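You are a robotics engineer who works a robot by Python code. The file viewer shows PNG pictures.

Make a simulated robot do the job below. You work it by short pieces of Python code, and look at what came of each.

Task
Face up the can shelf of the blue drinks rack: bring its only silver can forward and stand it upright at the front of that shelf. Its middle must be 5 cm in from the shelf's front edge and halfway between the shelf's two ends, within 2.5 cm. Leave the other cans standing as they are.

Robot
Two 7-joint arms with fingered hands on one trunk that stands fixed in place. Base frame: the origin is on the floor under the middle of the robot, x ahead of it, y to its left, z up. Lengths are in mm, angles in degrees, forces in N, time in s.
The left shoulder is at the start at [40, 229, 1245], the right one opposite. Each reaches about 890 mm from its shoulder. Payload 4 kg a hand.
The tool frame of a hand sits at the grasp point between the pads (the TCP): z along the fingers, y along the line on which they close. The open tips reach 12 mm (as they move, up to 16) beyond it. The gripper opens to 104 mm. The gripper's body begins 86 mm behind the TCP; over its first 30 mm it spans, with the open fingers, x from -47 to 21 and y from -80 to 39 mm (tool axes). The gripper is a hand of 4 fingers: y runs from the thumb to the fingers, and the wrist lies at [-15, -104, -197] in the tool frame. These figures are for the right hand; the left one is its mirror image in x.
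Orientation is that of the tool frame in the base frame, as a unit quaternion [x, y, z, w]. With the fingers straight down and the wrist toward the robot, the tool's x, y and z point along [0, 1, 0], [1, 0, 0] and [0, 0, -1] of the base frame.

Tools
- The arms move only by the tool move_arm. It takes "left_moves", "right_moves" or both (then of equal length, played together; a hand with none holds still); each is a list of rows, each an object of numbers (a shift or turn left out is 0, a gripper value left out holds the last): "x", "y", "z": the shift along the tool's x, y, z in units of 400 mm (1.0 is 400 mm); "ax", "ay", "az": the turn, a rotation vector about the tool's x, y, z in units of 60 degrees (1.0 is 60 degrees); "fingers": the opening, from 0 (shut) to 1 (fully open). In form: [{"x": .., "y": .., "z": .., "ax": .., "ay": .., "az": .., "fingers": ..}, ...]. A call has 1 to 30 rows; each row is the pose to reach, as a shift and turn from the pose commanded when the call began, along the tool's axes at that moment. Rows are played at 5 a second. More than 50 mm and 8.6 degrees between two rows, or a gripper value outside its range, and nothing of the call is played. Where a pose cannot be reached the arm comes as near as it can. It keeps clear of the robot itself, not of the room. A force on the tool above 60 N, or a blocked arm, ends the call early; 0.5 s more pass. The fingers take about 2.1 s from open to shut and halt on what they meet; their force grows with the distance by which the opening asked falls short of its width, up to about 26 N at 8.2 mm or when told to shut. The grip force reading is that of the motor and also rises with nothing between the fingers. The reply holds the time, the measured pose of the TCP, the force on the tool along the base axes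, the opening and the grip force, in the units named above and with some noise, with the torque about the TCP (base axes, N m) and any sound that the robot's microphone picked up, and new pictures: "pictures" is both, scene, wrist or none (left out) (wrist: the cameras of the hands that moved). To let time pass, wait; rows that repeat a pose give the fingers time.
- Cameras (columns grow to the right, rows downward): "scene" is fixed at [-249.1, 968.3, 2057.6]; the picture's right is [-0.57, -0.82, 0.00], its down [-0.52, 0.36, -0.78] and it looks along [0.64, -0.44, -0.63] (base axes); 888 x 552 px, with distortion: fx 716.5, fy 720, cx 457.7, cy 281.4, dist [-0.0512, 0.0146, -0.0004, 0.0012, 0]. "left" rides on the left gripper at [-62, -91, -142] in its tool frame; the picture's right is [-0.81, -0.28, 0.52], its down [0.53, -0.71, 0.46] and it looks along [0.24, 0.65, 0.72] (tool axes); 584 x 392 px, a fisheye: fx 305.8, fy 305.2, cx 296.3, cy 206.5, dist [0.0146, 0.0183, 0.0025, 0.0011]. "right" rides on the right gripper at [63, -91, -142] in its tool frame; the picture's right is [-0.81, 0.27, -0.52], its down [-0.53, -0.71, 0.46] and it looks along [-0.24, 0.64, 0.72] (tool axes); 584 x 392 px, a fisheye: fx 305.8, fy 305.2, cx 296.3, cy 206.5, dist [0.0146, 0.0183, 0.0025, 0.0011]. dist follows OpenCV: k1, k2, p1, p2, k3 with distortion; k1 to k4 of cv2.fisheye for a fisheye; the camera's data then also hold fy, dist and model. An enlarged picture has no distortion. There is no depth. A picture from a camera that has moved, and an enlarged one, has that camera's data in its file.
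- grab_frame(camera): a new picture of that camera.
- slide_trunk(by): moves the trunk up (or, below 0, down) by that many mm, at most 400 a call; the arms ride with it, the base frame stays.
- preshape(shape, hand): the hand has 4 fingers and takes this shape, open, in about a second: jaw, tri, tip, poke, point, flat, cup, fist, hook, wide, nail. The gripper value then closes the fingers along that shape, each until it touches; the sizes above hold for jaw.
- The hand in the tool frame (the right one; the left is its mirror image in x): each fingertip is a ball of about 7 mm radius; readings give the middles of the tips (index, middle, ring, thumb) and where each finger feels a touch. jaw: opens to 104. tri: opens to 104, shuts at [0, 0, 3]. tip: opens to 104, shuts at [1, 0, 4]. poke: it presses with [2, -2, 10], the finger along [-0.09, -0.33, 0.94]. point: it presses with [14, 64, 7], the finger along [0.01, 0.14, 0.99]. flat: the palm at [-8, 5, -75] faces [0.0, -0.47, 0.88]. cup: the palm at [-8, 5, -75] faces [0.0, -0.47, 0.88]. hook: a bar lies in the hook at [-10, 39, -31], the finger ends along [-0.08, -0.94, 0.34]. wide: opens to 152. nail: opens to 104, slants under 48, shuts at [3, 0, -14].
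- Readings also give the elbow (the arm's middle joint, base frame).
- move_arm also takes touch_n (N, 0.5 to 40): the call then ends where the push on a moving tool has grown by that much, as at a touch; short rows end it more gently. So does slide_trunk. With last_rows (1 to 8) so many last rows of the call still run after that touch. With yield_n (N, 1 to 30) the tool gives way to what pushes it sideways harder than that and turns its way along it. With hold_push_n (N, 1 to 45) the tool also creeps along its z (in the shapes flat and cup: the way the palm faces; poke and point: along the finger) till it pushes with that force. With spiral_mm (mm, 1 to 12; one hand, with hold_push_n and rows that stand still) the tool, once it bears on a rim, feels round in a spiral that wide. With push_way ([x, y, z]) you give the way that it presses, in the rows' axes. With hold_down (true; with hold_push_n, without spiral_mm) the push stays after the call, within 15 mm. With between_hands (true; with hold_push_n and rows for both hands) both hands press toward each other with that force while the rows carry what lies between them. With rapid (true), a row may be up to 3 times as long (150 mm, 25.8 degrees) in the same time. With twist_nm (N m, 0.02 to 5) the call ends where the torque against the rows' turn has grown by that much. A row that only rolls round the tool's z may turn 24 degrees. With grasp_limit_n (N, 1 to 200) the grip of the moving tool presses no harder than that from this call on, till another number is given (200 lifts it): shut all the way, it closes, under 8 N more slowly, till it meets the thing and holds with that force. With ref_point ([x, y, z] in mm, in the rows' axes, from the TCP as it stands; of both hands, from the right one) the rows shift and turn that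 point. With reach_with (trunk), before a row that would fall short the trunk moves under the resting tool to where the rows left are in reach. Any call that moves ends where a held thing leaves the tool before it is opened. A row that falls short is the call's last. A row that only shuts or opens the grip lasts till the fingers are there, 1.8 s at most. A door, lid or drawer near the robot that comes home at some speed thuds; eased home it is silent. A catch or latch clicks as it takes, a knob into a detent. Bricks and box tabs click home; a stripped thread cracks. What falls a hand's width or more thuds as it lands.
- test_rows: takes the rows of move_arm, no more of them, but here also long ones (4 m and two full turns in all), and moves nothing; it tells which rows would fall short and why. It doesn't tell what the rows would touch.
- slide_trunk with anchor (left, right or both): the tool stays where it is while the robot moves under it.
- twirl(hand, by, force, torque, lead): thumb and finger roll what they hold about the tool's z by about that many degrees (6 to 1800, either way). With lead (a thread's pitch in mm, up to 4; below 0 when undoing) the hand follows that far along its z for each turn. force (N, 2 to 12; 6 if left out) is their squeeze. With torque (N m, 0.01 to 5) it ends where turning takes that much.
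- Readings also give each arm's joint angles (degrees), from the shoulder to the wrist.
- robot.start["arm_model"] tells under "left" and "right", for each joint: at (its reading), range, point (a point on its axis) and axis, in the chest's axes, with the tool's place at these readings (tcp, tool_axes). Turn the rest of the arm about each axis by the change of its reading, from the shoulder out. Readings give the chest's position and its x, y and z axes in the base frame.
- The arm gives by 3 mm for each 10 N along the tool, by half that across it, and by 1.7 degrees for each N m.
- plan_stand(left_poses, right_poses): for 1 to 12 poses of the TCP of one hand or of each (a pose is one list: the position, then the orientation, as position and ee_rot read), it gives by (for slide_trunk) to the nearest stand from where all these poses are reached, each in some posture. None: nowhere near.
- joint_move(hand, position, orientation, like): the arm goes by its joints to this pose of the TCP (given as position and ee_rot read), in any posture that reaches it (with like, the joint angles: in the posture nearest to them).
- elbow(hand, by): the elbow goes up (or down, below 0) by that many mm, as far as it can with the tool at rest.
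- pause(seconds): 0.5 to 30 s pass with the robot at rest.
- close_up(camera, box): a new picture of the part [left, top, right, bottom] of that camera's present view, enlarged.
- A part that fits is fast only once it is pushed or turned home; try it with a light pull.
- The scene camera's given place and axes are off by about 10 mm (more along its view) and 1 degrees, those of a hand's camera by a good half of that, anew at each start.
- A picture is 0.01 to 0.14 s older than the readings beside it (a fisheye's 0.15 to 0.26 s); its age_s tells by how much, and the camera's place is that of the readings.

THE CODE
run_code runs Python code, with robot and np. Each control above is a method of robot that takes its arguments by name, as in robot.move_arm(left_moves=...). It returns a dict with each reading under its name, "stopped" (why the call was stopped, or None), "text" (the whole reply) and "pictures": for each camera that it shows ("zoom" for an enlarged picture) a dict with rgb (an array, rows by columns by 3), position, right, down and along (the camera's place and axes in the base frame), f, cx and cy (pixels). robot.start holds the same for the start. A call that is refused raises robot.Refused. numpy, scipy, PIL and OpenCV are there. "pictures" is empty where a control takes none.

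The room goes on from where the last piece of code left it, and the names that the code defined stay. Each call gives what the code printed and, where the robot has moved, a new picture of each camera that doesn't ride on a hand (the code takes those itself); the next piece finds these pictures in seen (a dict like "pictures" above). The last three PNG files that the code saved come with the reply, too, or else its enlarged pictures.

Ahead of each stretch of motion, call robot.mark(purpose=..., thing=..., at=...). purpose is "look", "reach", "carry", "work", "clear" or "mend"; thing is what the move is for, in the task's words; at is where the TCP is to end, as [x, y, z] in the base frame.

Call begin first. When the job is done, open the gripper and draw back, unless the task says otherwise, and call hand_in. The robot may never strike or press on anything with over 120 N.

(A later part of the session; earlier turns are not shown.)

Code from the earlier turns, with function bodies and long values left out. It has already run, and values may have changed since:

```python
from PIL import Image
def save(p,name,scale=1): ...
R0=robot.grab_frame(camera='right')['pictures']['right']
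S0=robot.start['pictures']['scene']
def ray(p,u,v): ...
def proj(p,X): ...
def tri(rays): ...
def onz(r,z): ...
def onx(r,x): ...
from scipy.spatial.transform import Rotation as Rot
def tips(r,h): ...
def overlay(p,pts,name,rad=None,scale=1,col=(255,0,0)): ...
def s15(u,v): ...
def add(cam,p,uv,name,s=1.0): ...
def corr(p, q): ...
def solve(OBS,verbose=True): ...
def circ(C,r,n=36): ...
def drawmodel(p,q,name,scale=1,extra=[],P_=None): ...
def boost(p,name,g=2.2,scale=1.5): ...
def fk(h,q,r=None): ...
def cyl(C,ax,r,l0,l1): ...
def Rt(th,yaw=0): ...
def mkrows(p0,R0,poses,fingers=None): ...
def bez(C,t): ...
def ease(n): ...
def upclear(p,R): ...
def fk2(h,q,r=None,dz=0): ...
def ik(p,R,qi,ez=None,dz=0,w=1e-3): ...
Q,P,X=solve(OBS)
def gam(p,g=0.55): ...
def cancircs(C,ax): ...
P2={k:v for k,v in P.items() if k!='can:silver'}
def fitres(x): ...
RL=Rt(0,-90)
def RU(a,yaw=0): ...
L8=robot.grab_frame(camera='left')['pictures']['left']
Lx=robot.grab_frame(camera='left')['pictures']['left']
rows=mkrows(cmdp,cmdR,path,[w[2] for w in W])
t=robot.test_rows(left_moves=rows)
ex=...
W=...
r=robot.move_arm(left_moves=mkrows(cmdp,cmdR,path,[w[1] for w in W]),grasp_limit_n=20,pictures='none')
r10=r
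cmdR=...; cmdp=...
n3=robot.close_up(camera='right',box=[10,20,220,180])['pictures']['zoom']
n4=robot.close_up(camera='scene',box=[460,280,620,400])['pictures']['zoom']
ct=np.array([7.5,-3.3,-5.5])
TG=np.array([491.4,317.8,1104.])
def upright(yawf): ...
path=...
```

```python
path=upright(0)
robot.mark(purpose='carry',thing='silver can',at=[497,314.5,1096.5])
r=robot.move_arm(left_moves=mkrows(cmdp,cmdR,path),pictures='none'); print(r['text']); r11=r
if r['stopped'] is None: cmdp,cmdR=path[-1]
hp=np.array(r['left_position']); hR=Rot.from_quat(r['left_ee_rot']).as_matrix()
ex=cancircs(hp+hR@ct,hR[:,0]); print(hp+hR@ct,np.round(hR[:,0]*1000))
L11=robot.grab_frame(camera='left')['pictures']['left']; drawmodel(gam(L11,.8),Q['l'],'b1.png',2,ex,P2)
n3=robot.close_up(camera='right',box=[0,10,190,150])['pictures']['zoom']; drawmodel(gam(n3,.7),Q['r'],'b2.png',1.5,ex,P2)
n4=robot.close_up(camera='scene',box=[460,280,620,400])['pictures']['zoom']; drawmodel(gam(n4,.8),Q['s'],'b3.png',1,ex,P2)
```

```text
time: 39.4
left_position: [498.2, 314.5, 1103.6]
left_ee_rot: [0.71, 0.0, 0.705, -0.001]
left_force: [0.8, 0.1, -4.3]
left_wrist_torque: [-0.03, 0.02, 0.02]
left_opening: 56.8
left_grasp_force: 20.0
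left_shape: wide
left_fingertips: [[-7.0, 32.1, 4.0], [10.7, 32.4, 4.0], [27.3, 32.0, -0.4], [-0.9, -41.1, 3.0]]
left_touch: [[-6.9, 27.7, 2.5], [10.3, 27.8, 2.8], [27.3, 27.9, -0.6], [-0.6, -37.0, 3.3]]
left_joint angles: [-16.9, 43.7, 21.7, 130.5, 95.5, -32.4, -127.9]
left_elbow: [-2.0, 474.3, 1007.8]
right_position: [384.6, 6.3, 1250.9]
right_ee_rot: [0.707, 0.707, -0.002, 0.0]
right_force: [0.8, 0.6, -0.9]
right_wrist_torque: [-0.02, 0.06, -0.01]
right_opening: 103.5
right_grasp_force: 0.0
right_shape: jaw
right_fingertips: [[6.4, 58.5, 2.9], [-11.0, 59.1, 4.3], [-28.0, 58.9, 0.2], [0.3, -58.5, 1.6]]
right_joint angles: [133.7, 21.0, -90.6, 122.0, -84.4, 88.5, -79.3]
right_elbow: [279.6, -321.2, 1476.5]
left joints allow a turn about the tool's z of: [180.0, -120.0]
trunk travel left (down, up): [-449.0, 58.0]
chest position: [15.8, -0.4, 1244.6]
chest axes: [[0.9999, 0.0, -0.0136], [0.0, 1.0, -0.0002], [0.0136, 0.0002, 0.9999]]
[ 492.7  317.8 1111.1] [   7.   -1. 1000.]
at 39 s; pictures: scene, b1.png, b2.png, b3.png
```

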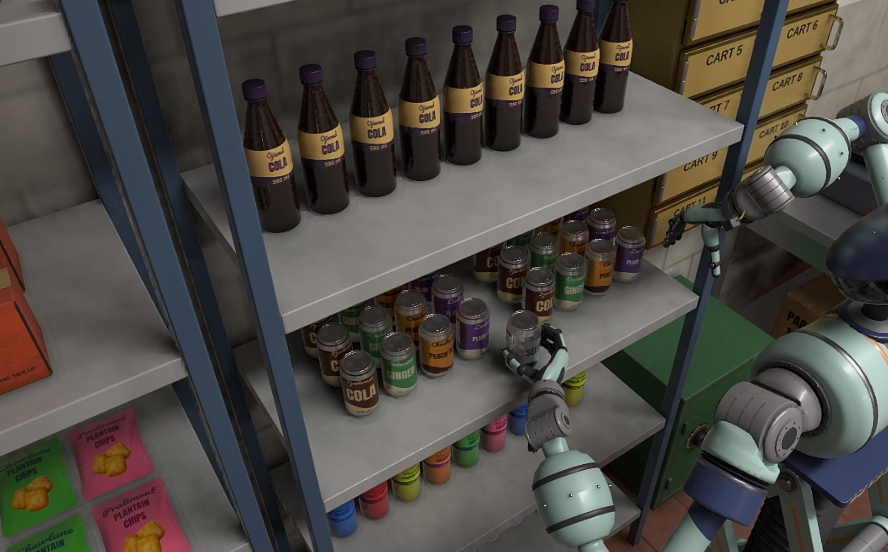

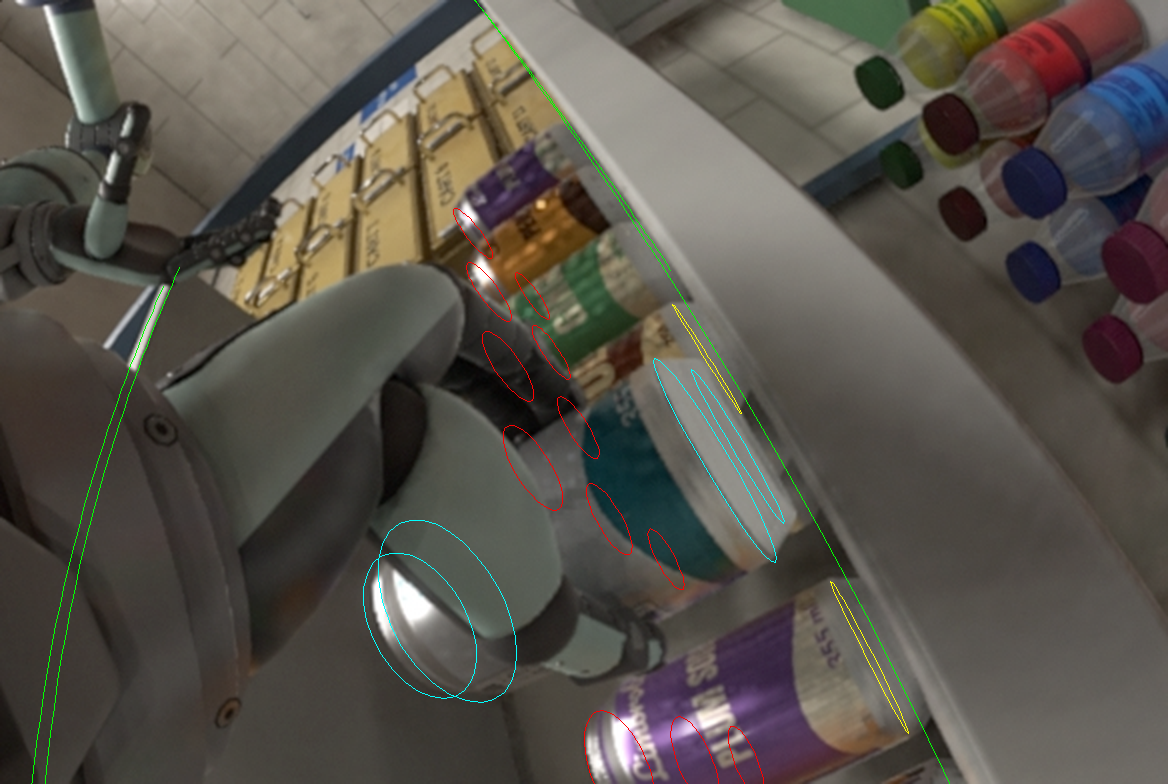

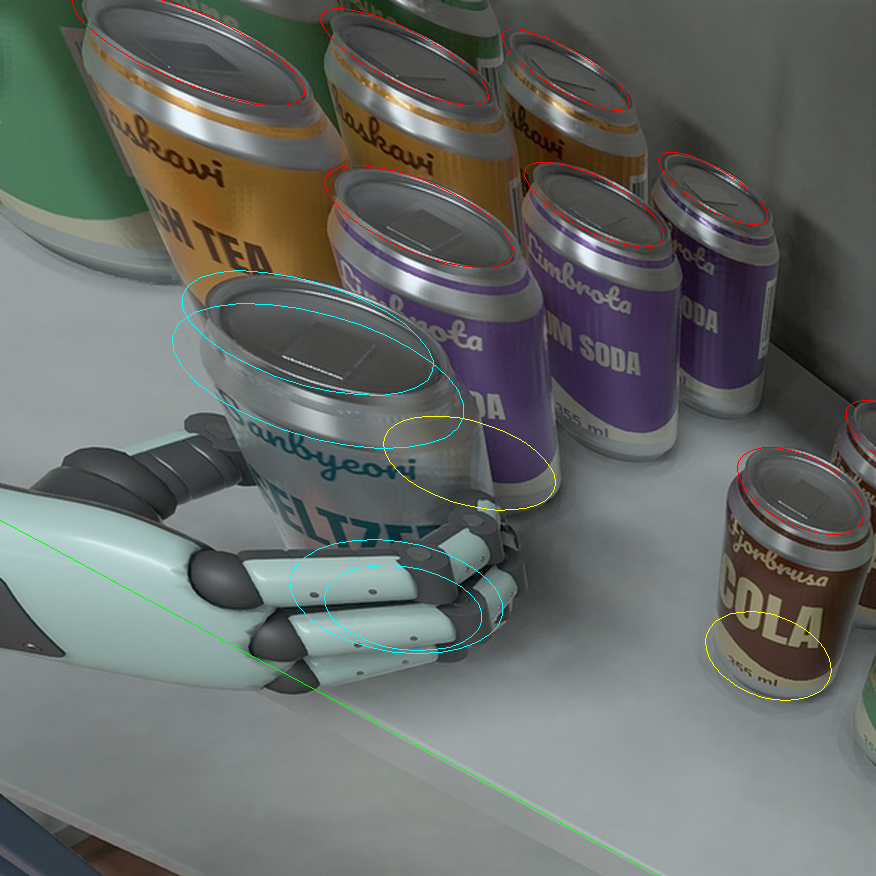

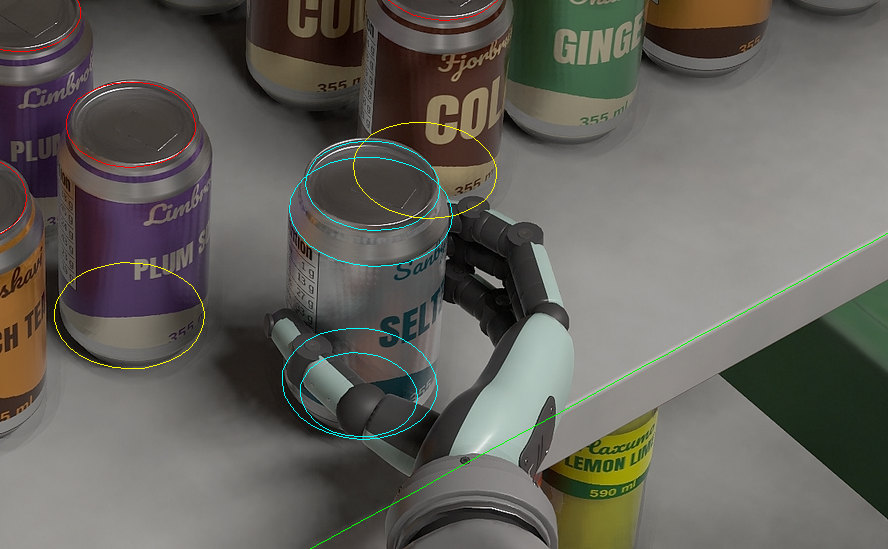

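```python
base=cmdp.copy()
path=[(base+[0,0,-dz],cmdR) for dz in (2,4,5.5,7,8.5,10,11.5,13)]
r=robot.move_arm(left_moves=mkrows(cmdp,cmdR,path),touch_n=4.5,pictures='none'); print(r['text']); r12=r
hp=np.array(r['left_position']); hR=Rot.from_quat(r['left_ee_rot']).as_matrix()
n4=robot.close_up(camera='left',box=[280,130,470,380])['pictures']['zoom']; save(gam(n4,.8),'b3.png',1.4)
```

```text
time: 41.6
left_position: [497.1, 314.5, 1094.7]
left_ee_rot: [0.71, 0.0, 0.705, -0.001]
left_force: [0.0, 0.6, -0.8]
left_wrist_torque: [-0.06, 0.0, -0.03]
left_opening: 56.8
left_grasp_force: 19.9
left_shape: wide
left_fingertips: [[-5.5, 31.9, 4.0], [10.7, 32.4, 4.0], [27.3, 32.0, -0.4], [-0.6, -41.5, 2.6]]
left_touch: [[-6.6, 28.7, 3.3], [10.0, 27.5, 2.6], [27.2, 28.1, 0.3], [0.3, -36.9, 2.8]]
left_joint angles: [-17.5, 42.5, 21.4, 130.0, 96.4, -32.7, -130.3]
left_elbow: [-8.1, 471.8, 1001.8]
right_position: [385.2, 4.9, 1248.9]
right_ee_rot: [0.707, 0.707, -0.002, 0.0]
right_force: [0.3, 0.1, -0.5]
right_wrist_torque: [0.03, -0.01, -0.04]
right_opening: 103.5
right_grasp_force: 0.0
right_shape: jaw
right_fingertips: [[6.4, 58.5, 2.9], [-11.0, 59.1, 4.3], [-28.0, 58.9, 0.2], [0.3, -58.5, 1.6]]
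right_joint angles: [133.7, 21.1, -90.6, 122.1, -84.5, 88.5, -79.2]
right_elbow: [279.9, -323.5, 1475.0]
left joints allow a turn about the tool's z of: [180.0, -120.0]
trunk travel left (down, up): [-449.0, 58.0]
chest position: [15.5, -0.5, 1244.6]
chest axes: [[0.9999, 0.0, -0.0133], [0.0, 1.0, -0.0001], [0.0133, 0.0001, 0.9999]]
stopped in row 8 (left hand): the force on the tool changed by as much as was asked; the commanded pose now lies on the row's line, as far along as the tool got
at 42 s; pictures: scene, b3.png
```

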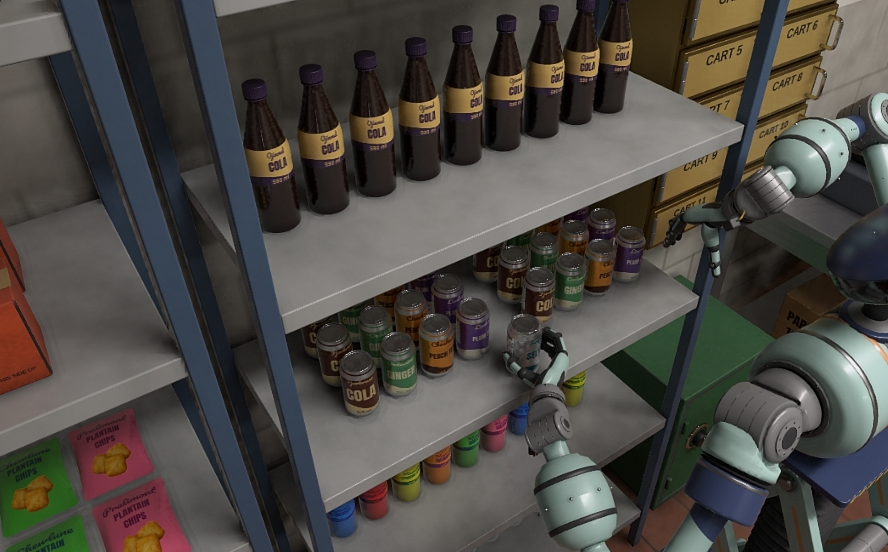

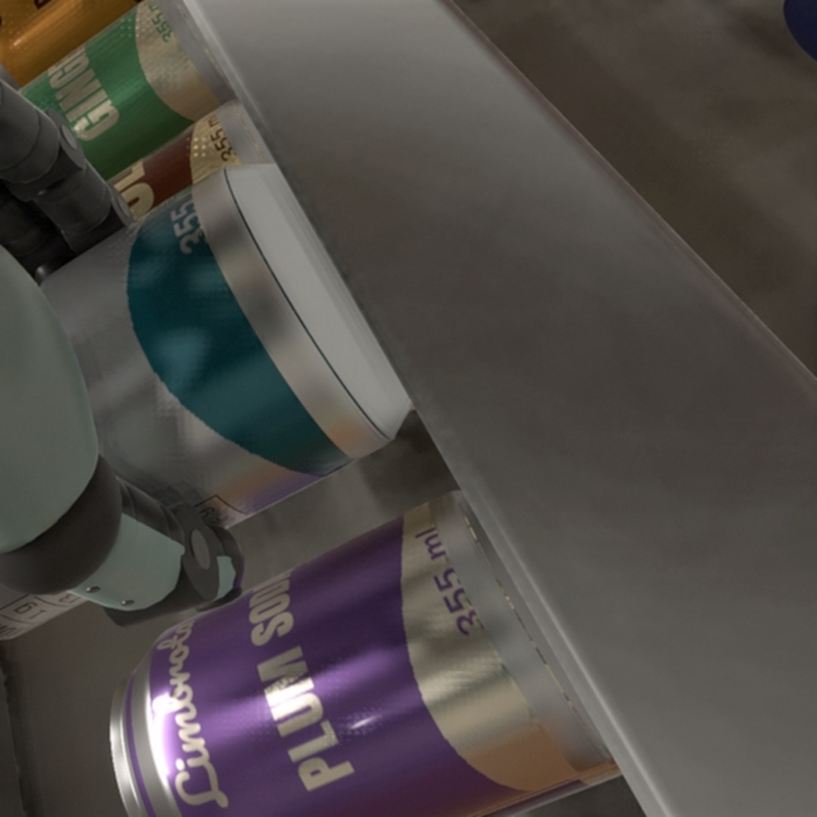

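```python
cmdp=np.array([base[0],base[1],1094.5])
W=[((0,0,0),.48),((0,0,0),.6),((-3,1,0),.68),((-12,2,0),.68),((-28,3,0),.68),((-48,3,0),.68),((-68,5,0),.68),((-86,9,-1),.68),((-99,13,-2),.68),((-105,16,-3),.68)]
path=[(cmdp+np.array(p),cmdR) for p,f in W]
rows=mkrows(cmdp,cmdR,path,[w[1] for w in W])
t=robot.test_rows(left_moves=rows); print(t['text'])
if 'every row is in reach' in t['text']:
    robot.mark(purpose='clear',thing='silver can',at=[float(v) for v in path[-1][0]])
    r=robot.move_arm(left_moves=rows,pictures='none'); print(r['text']); r13=r
    cmdp,cmdR=path[-1]
    ex=cancircs([491.4,317.8,1102],[0,0,1])
    n3=robot.close_up(camera='right',box=[0,10,190,150])['pictures']['zoom']; drawmodel(gam(n3,.7),Q['r'],'b2.png',1.5,ex,P2)
    n4=robot.close_up(camera='scene',box=[460,280,620,400])['pictures']['zoom']; drawmodel(gam(n4,.8),Q['s'],'b3.png',1,ex,P2)
    n5=robot.close_up(camera='scene',box=[280,190,720,520])['pictures']['zoom']; drawmodel(gam(n5,.8),Q['s'],'b1.png',1.4,ex,P2)
```

```text
every row is in reach
left fingertips at the last pose, as now bent (base frame): [[396.0, 298.0, 1085.0], [396.0, 297.0, 1101.0], [392.0, 297.0, 1118.0], [395.0, 371.0, 1091.0]]
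time: 45.8
left_position: [391.9, 328.8, 1091.6]
left_ee_rot: [0.708, 0.0, 0.706, 0.0]
left_force: [-0.1, 0.1, -0.9]
left_wrist_torque: [0.02, 0.0, -0.01]
left_opening: 103.5
left_grasp_force: 0.0
left_shape: wide
left_fingertips: [[-6.0, 57.8, 2.8], [10.6, 57.9, 3.9], [27.0, 58.2, -0.4], [-0.6, -58.9, 2.5]]
left_joint angles: [-36.3, 28.7, 40.6, 140.3, 109.8, -43.0, -143.3]
left_elbow: [-115.0, 413.4, 995.9]
right_position: [385.0, 4.8, 1249.1]
right_ee_rot: [0.707, 0.707, -0.002, 0.0]
right_force: [-0.3, 0.1, -0.5]
right_wrist_torque: [-0.01, 0.0, 0.03]
right_opening: 103.5
right_grasp_force: 0.0
right_shape: jaw
right_fingertips: [[6.4, 58.5, 2.9], [-11.0, 59.1, 4.3], [-28.0, 58.9, 0.2], [0.3, -58.5, 1.6]]
right_joint angles: [133.6, 21.1, -90.7, 122.1, -84.6, 88.5, -79.2]
right_elbow: [279.9, -323.5, 1475.0]
left joints allow a turn about the tool's z of: [20.0, -90.0]
trunk travel left (down, up): [-449.0, 58.0]
chest position: [16.8, 0.1, 1244.4]
chest axes: [[0.9999, 0.0, -0.0131], [0.0, 1.0, 0.0], [0.0131, 0.0, 0.9999]]
at 46 s; pictures: scene, b2.png, b3.png, b1.png
```

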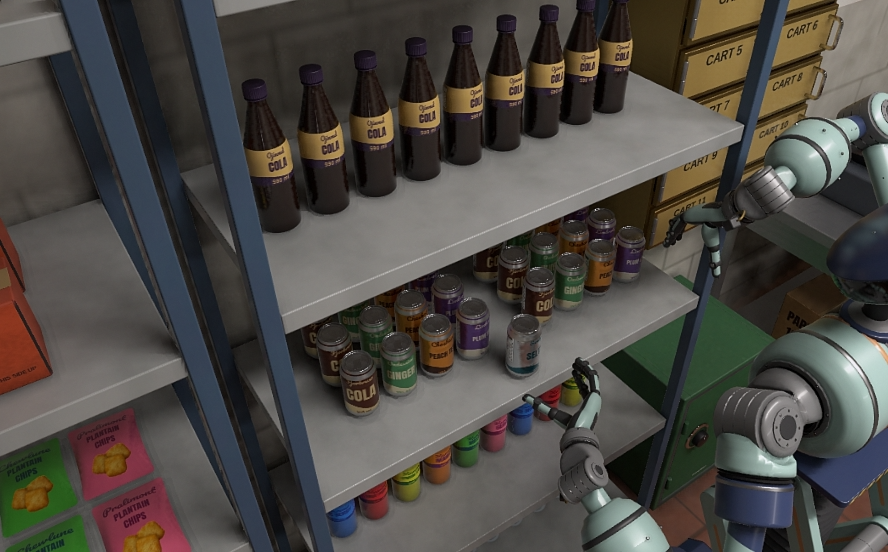

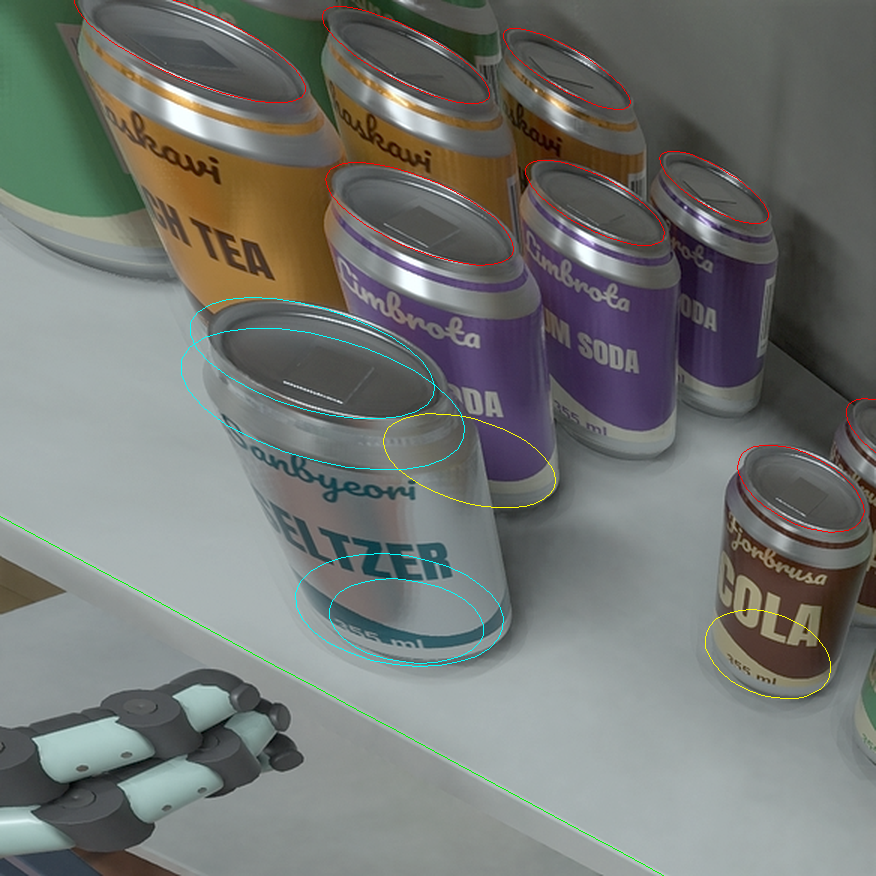

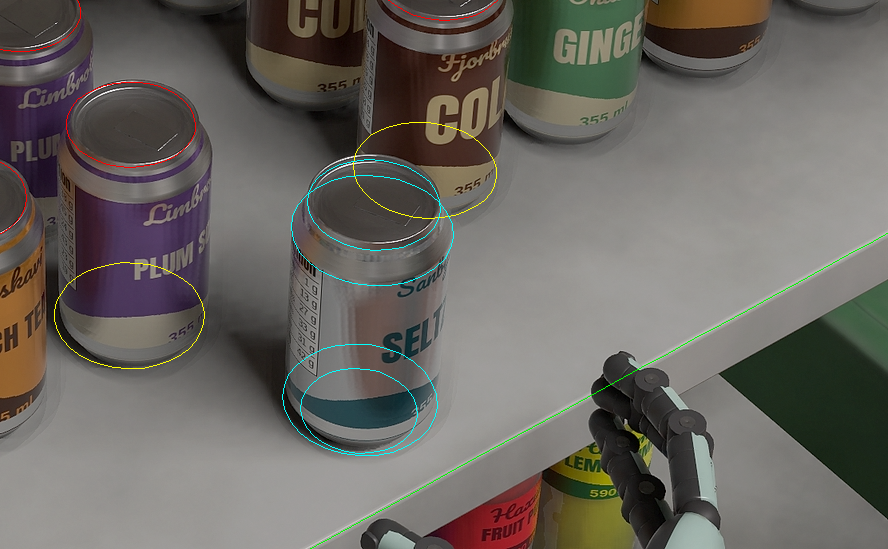

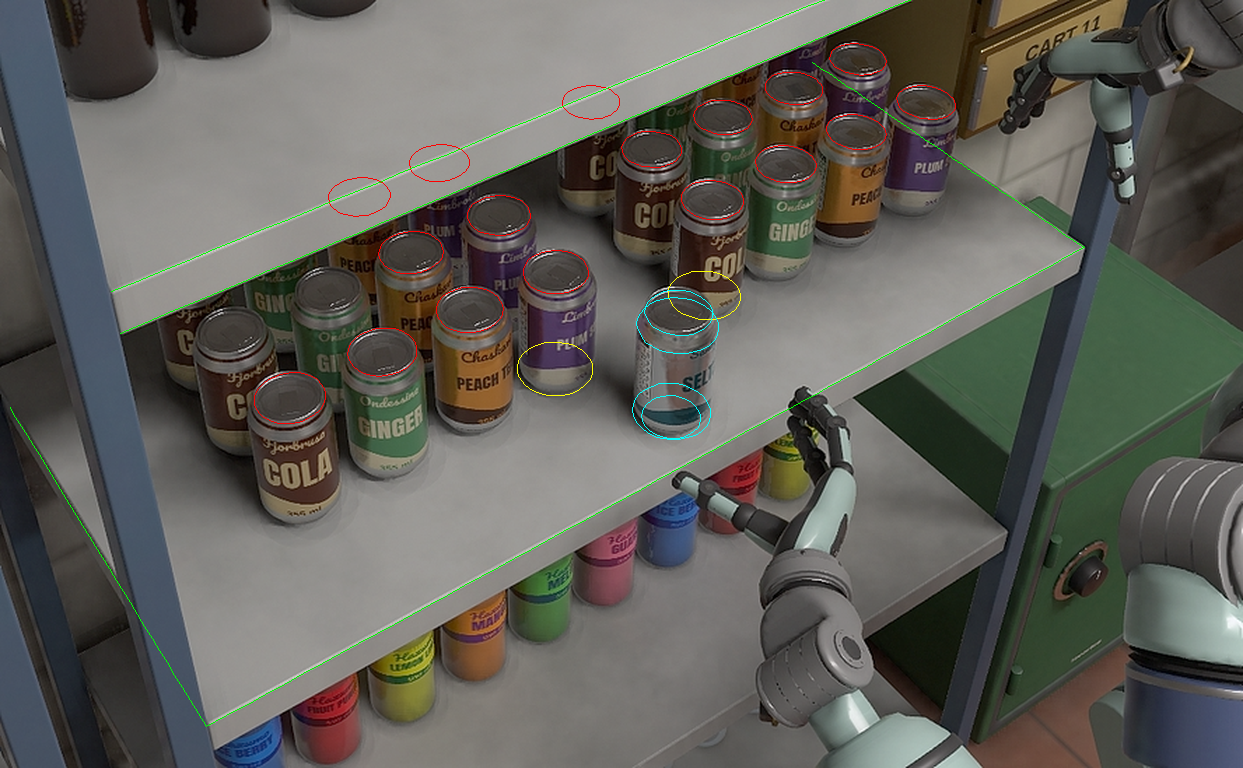

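```python
T,e_=tri([ray(corr(n3,Q['r']),*s15(326,358)),ray(corr(n4,Q['s']),373,199)])
print('lid centre',T,e_,'in from edge',T[0]-X[20],'off the middle',T[1]-(X[22]+X[23])/2)
S1=robot.grab_frame(camera='scene')['pictures']['scene']
A_=S0['rgb'][190:440,280:720].astype(float); B_=S1['rgb'][190:440,280:720].astype(float)
D_=np.clip(np.abs(A_-B_)*3,0,255)
Image.fromarray(np.vstack([B_,D_]).astype('uint8')).resize((880,1000),Image.LANCZOS).save('diff.png')
R1_=robot.grab_frame(camera='right')['pictures']['right']
Image.fromarray(np.vstack([R0['rgb'][:250],R1_['rgb'][:250]])).resize((1168,1000),Image.LANCZOS).save('rr.png')
```

```text
lid centre [ 492.7  317.  1162.9] [0.5, 0.5] in from edge 51.343933904232415 off the middle -0.7500792051548046
at 46 s; pictures: diff.png, rr.png
```

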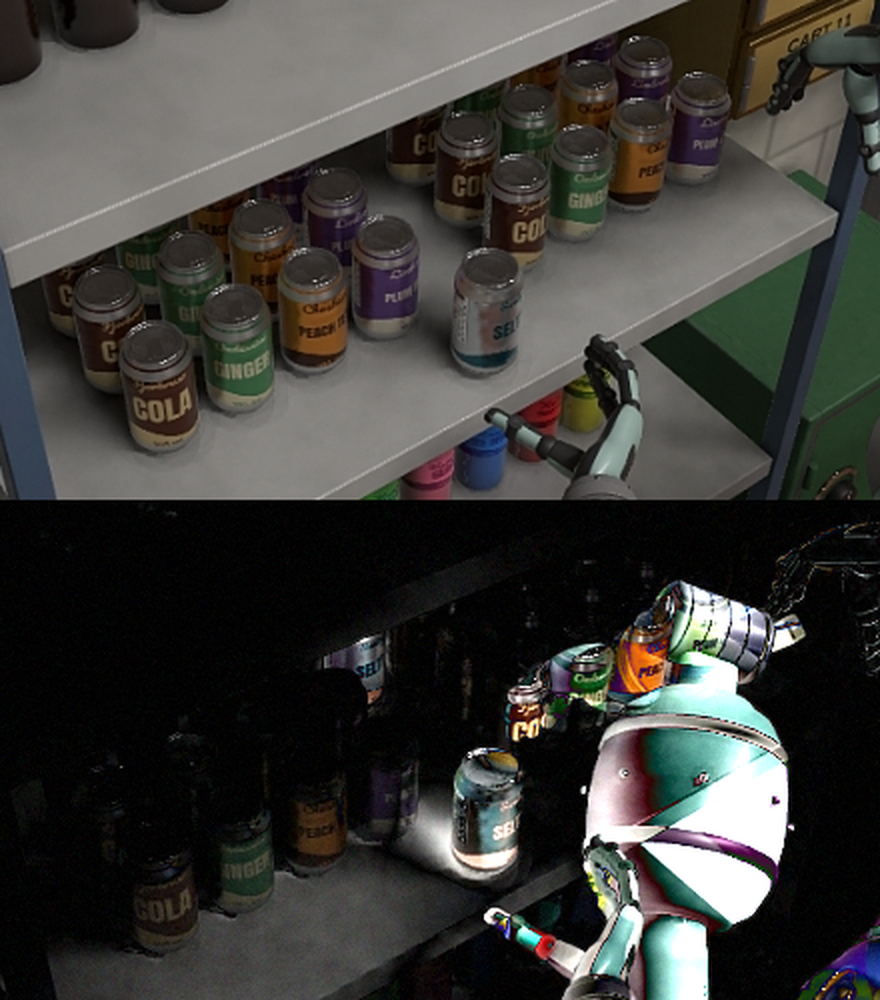

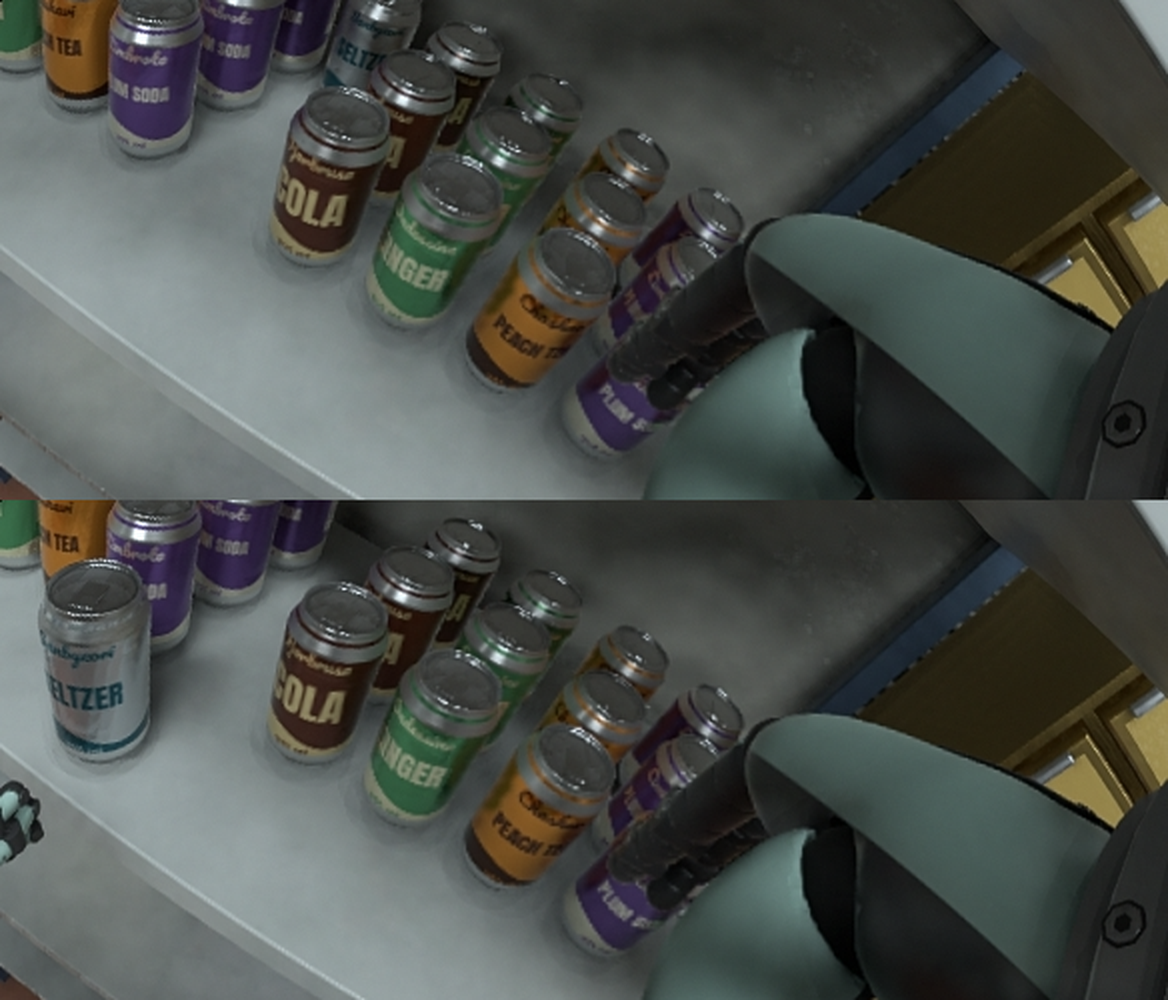

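Request:
hand_in()

```text
Handed in.
```

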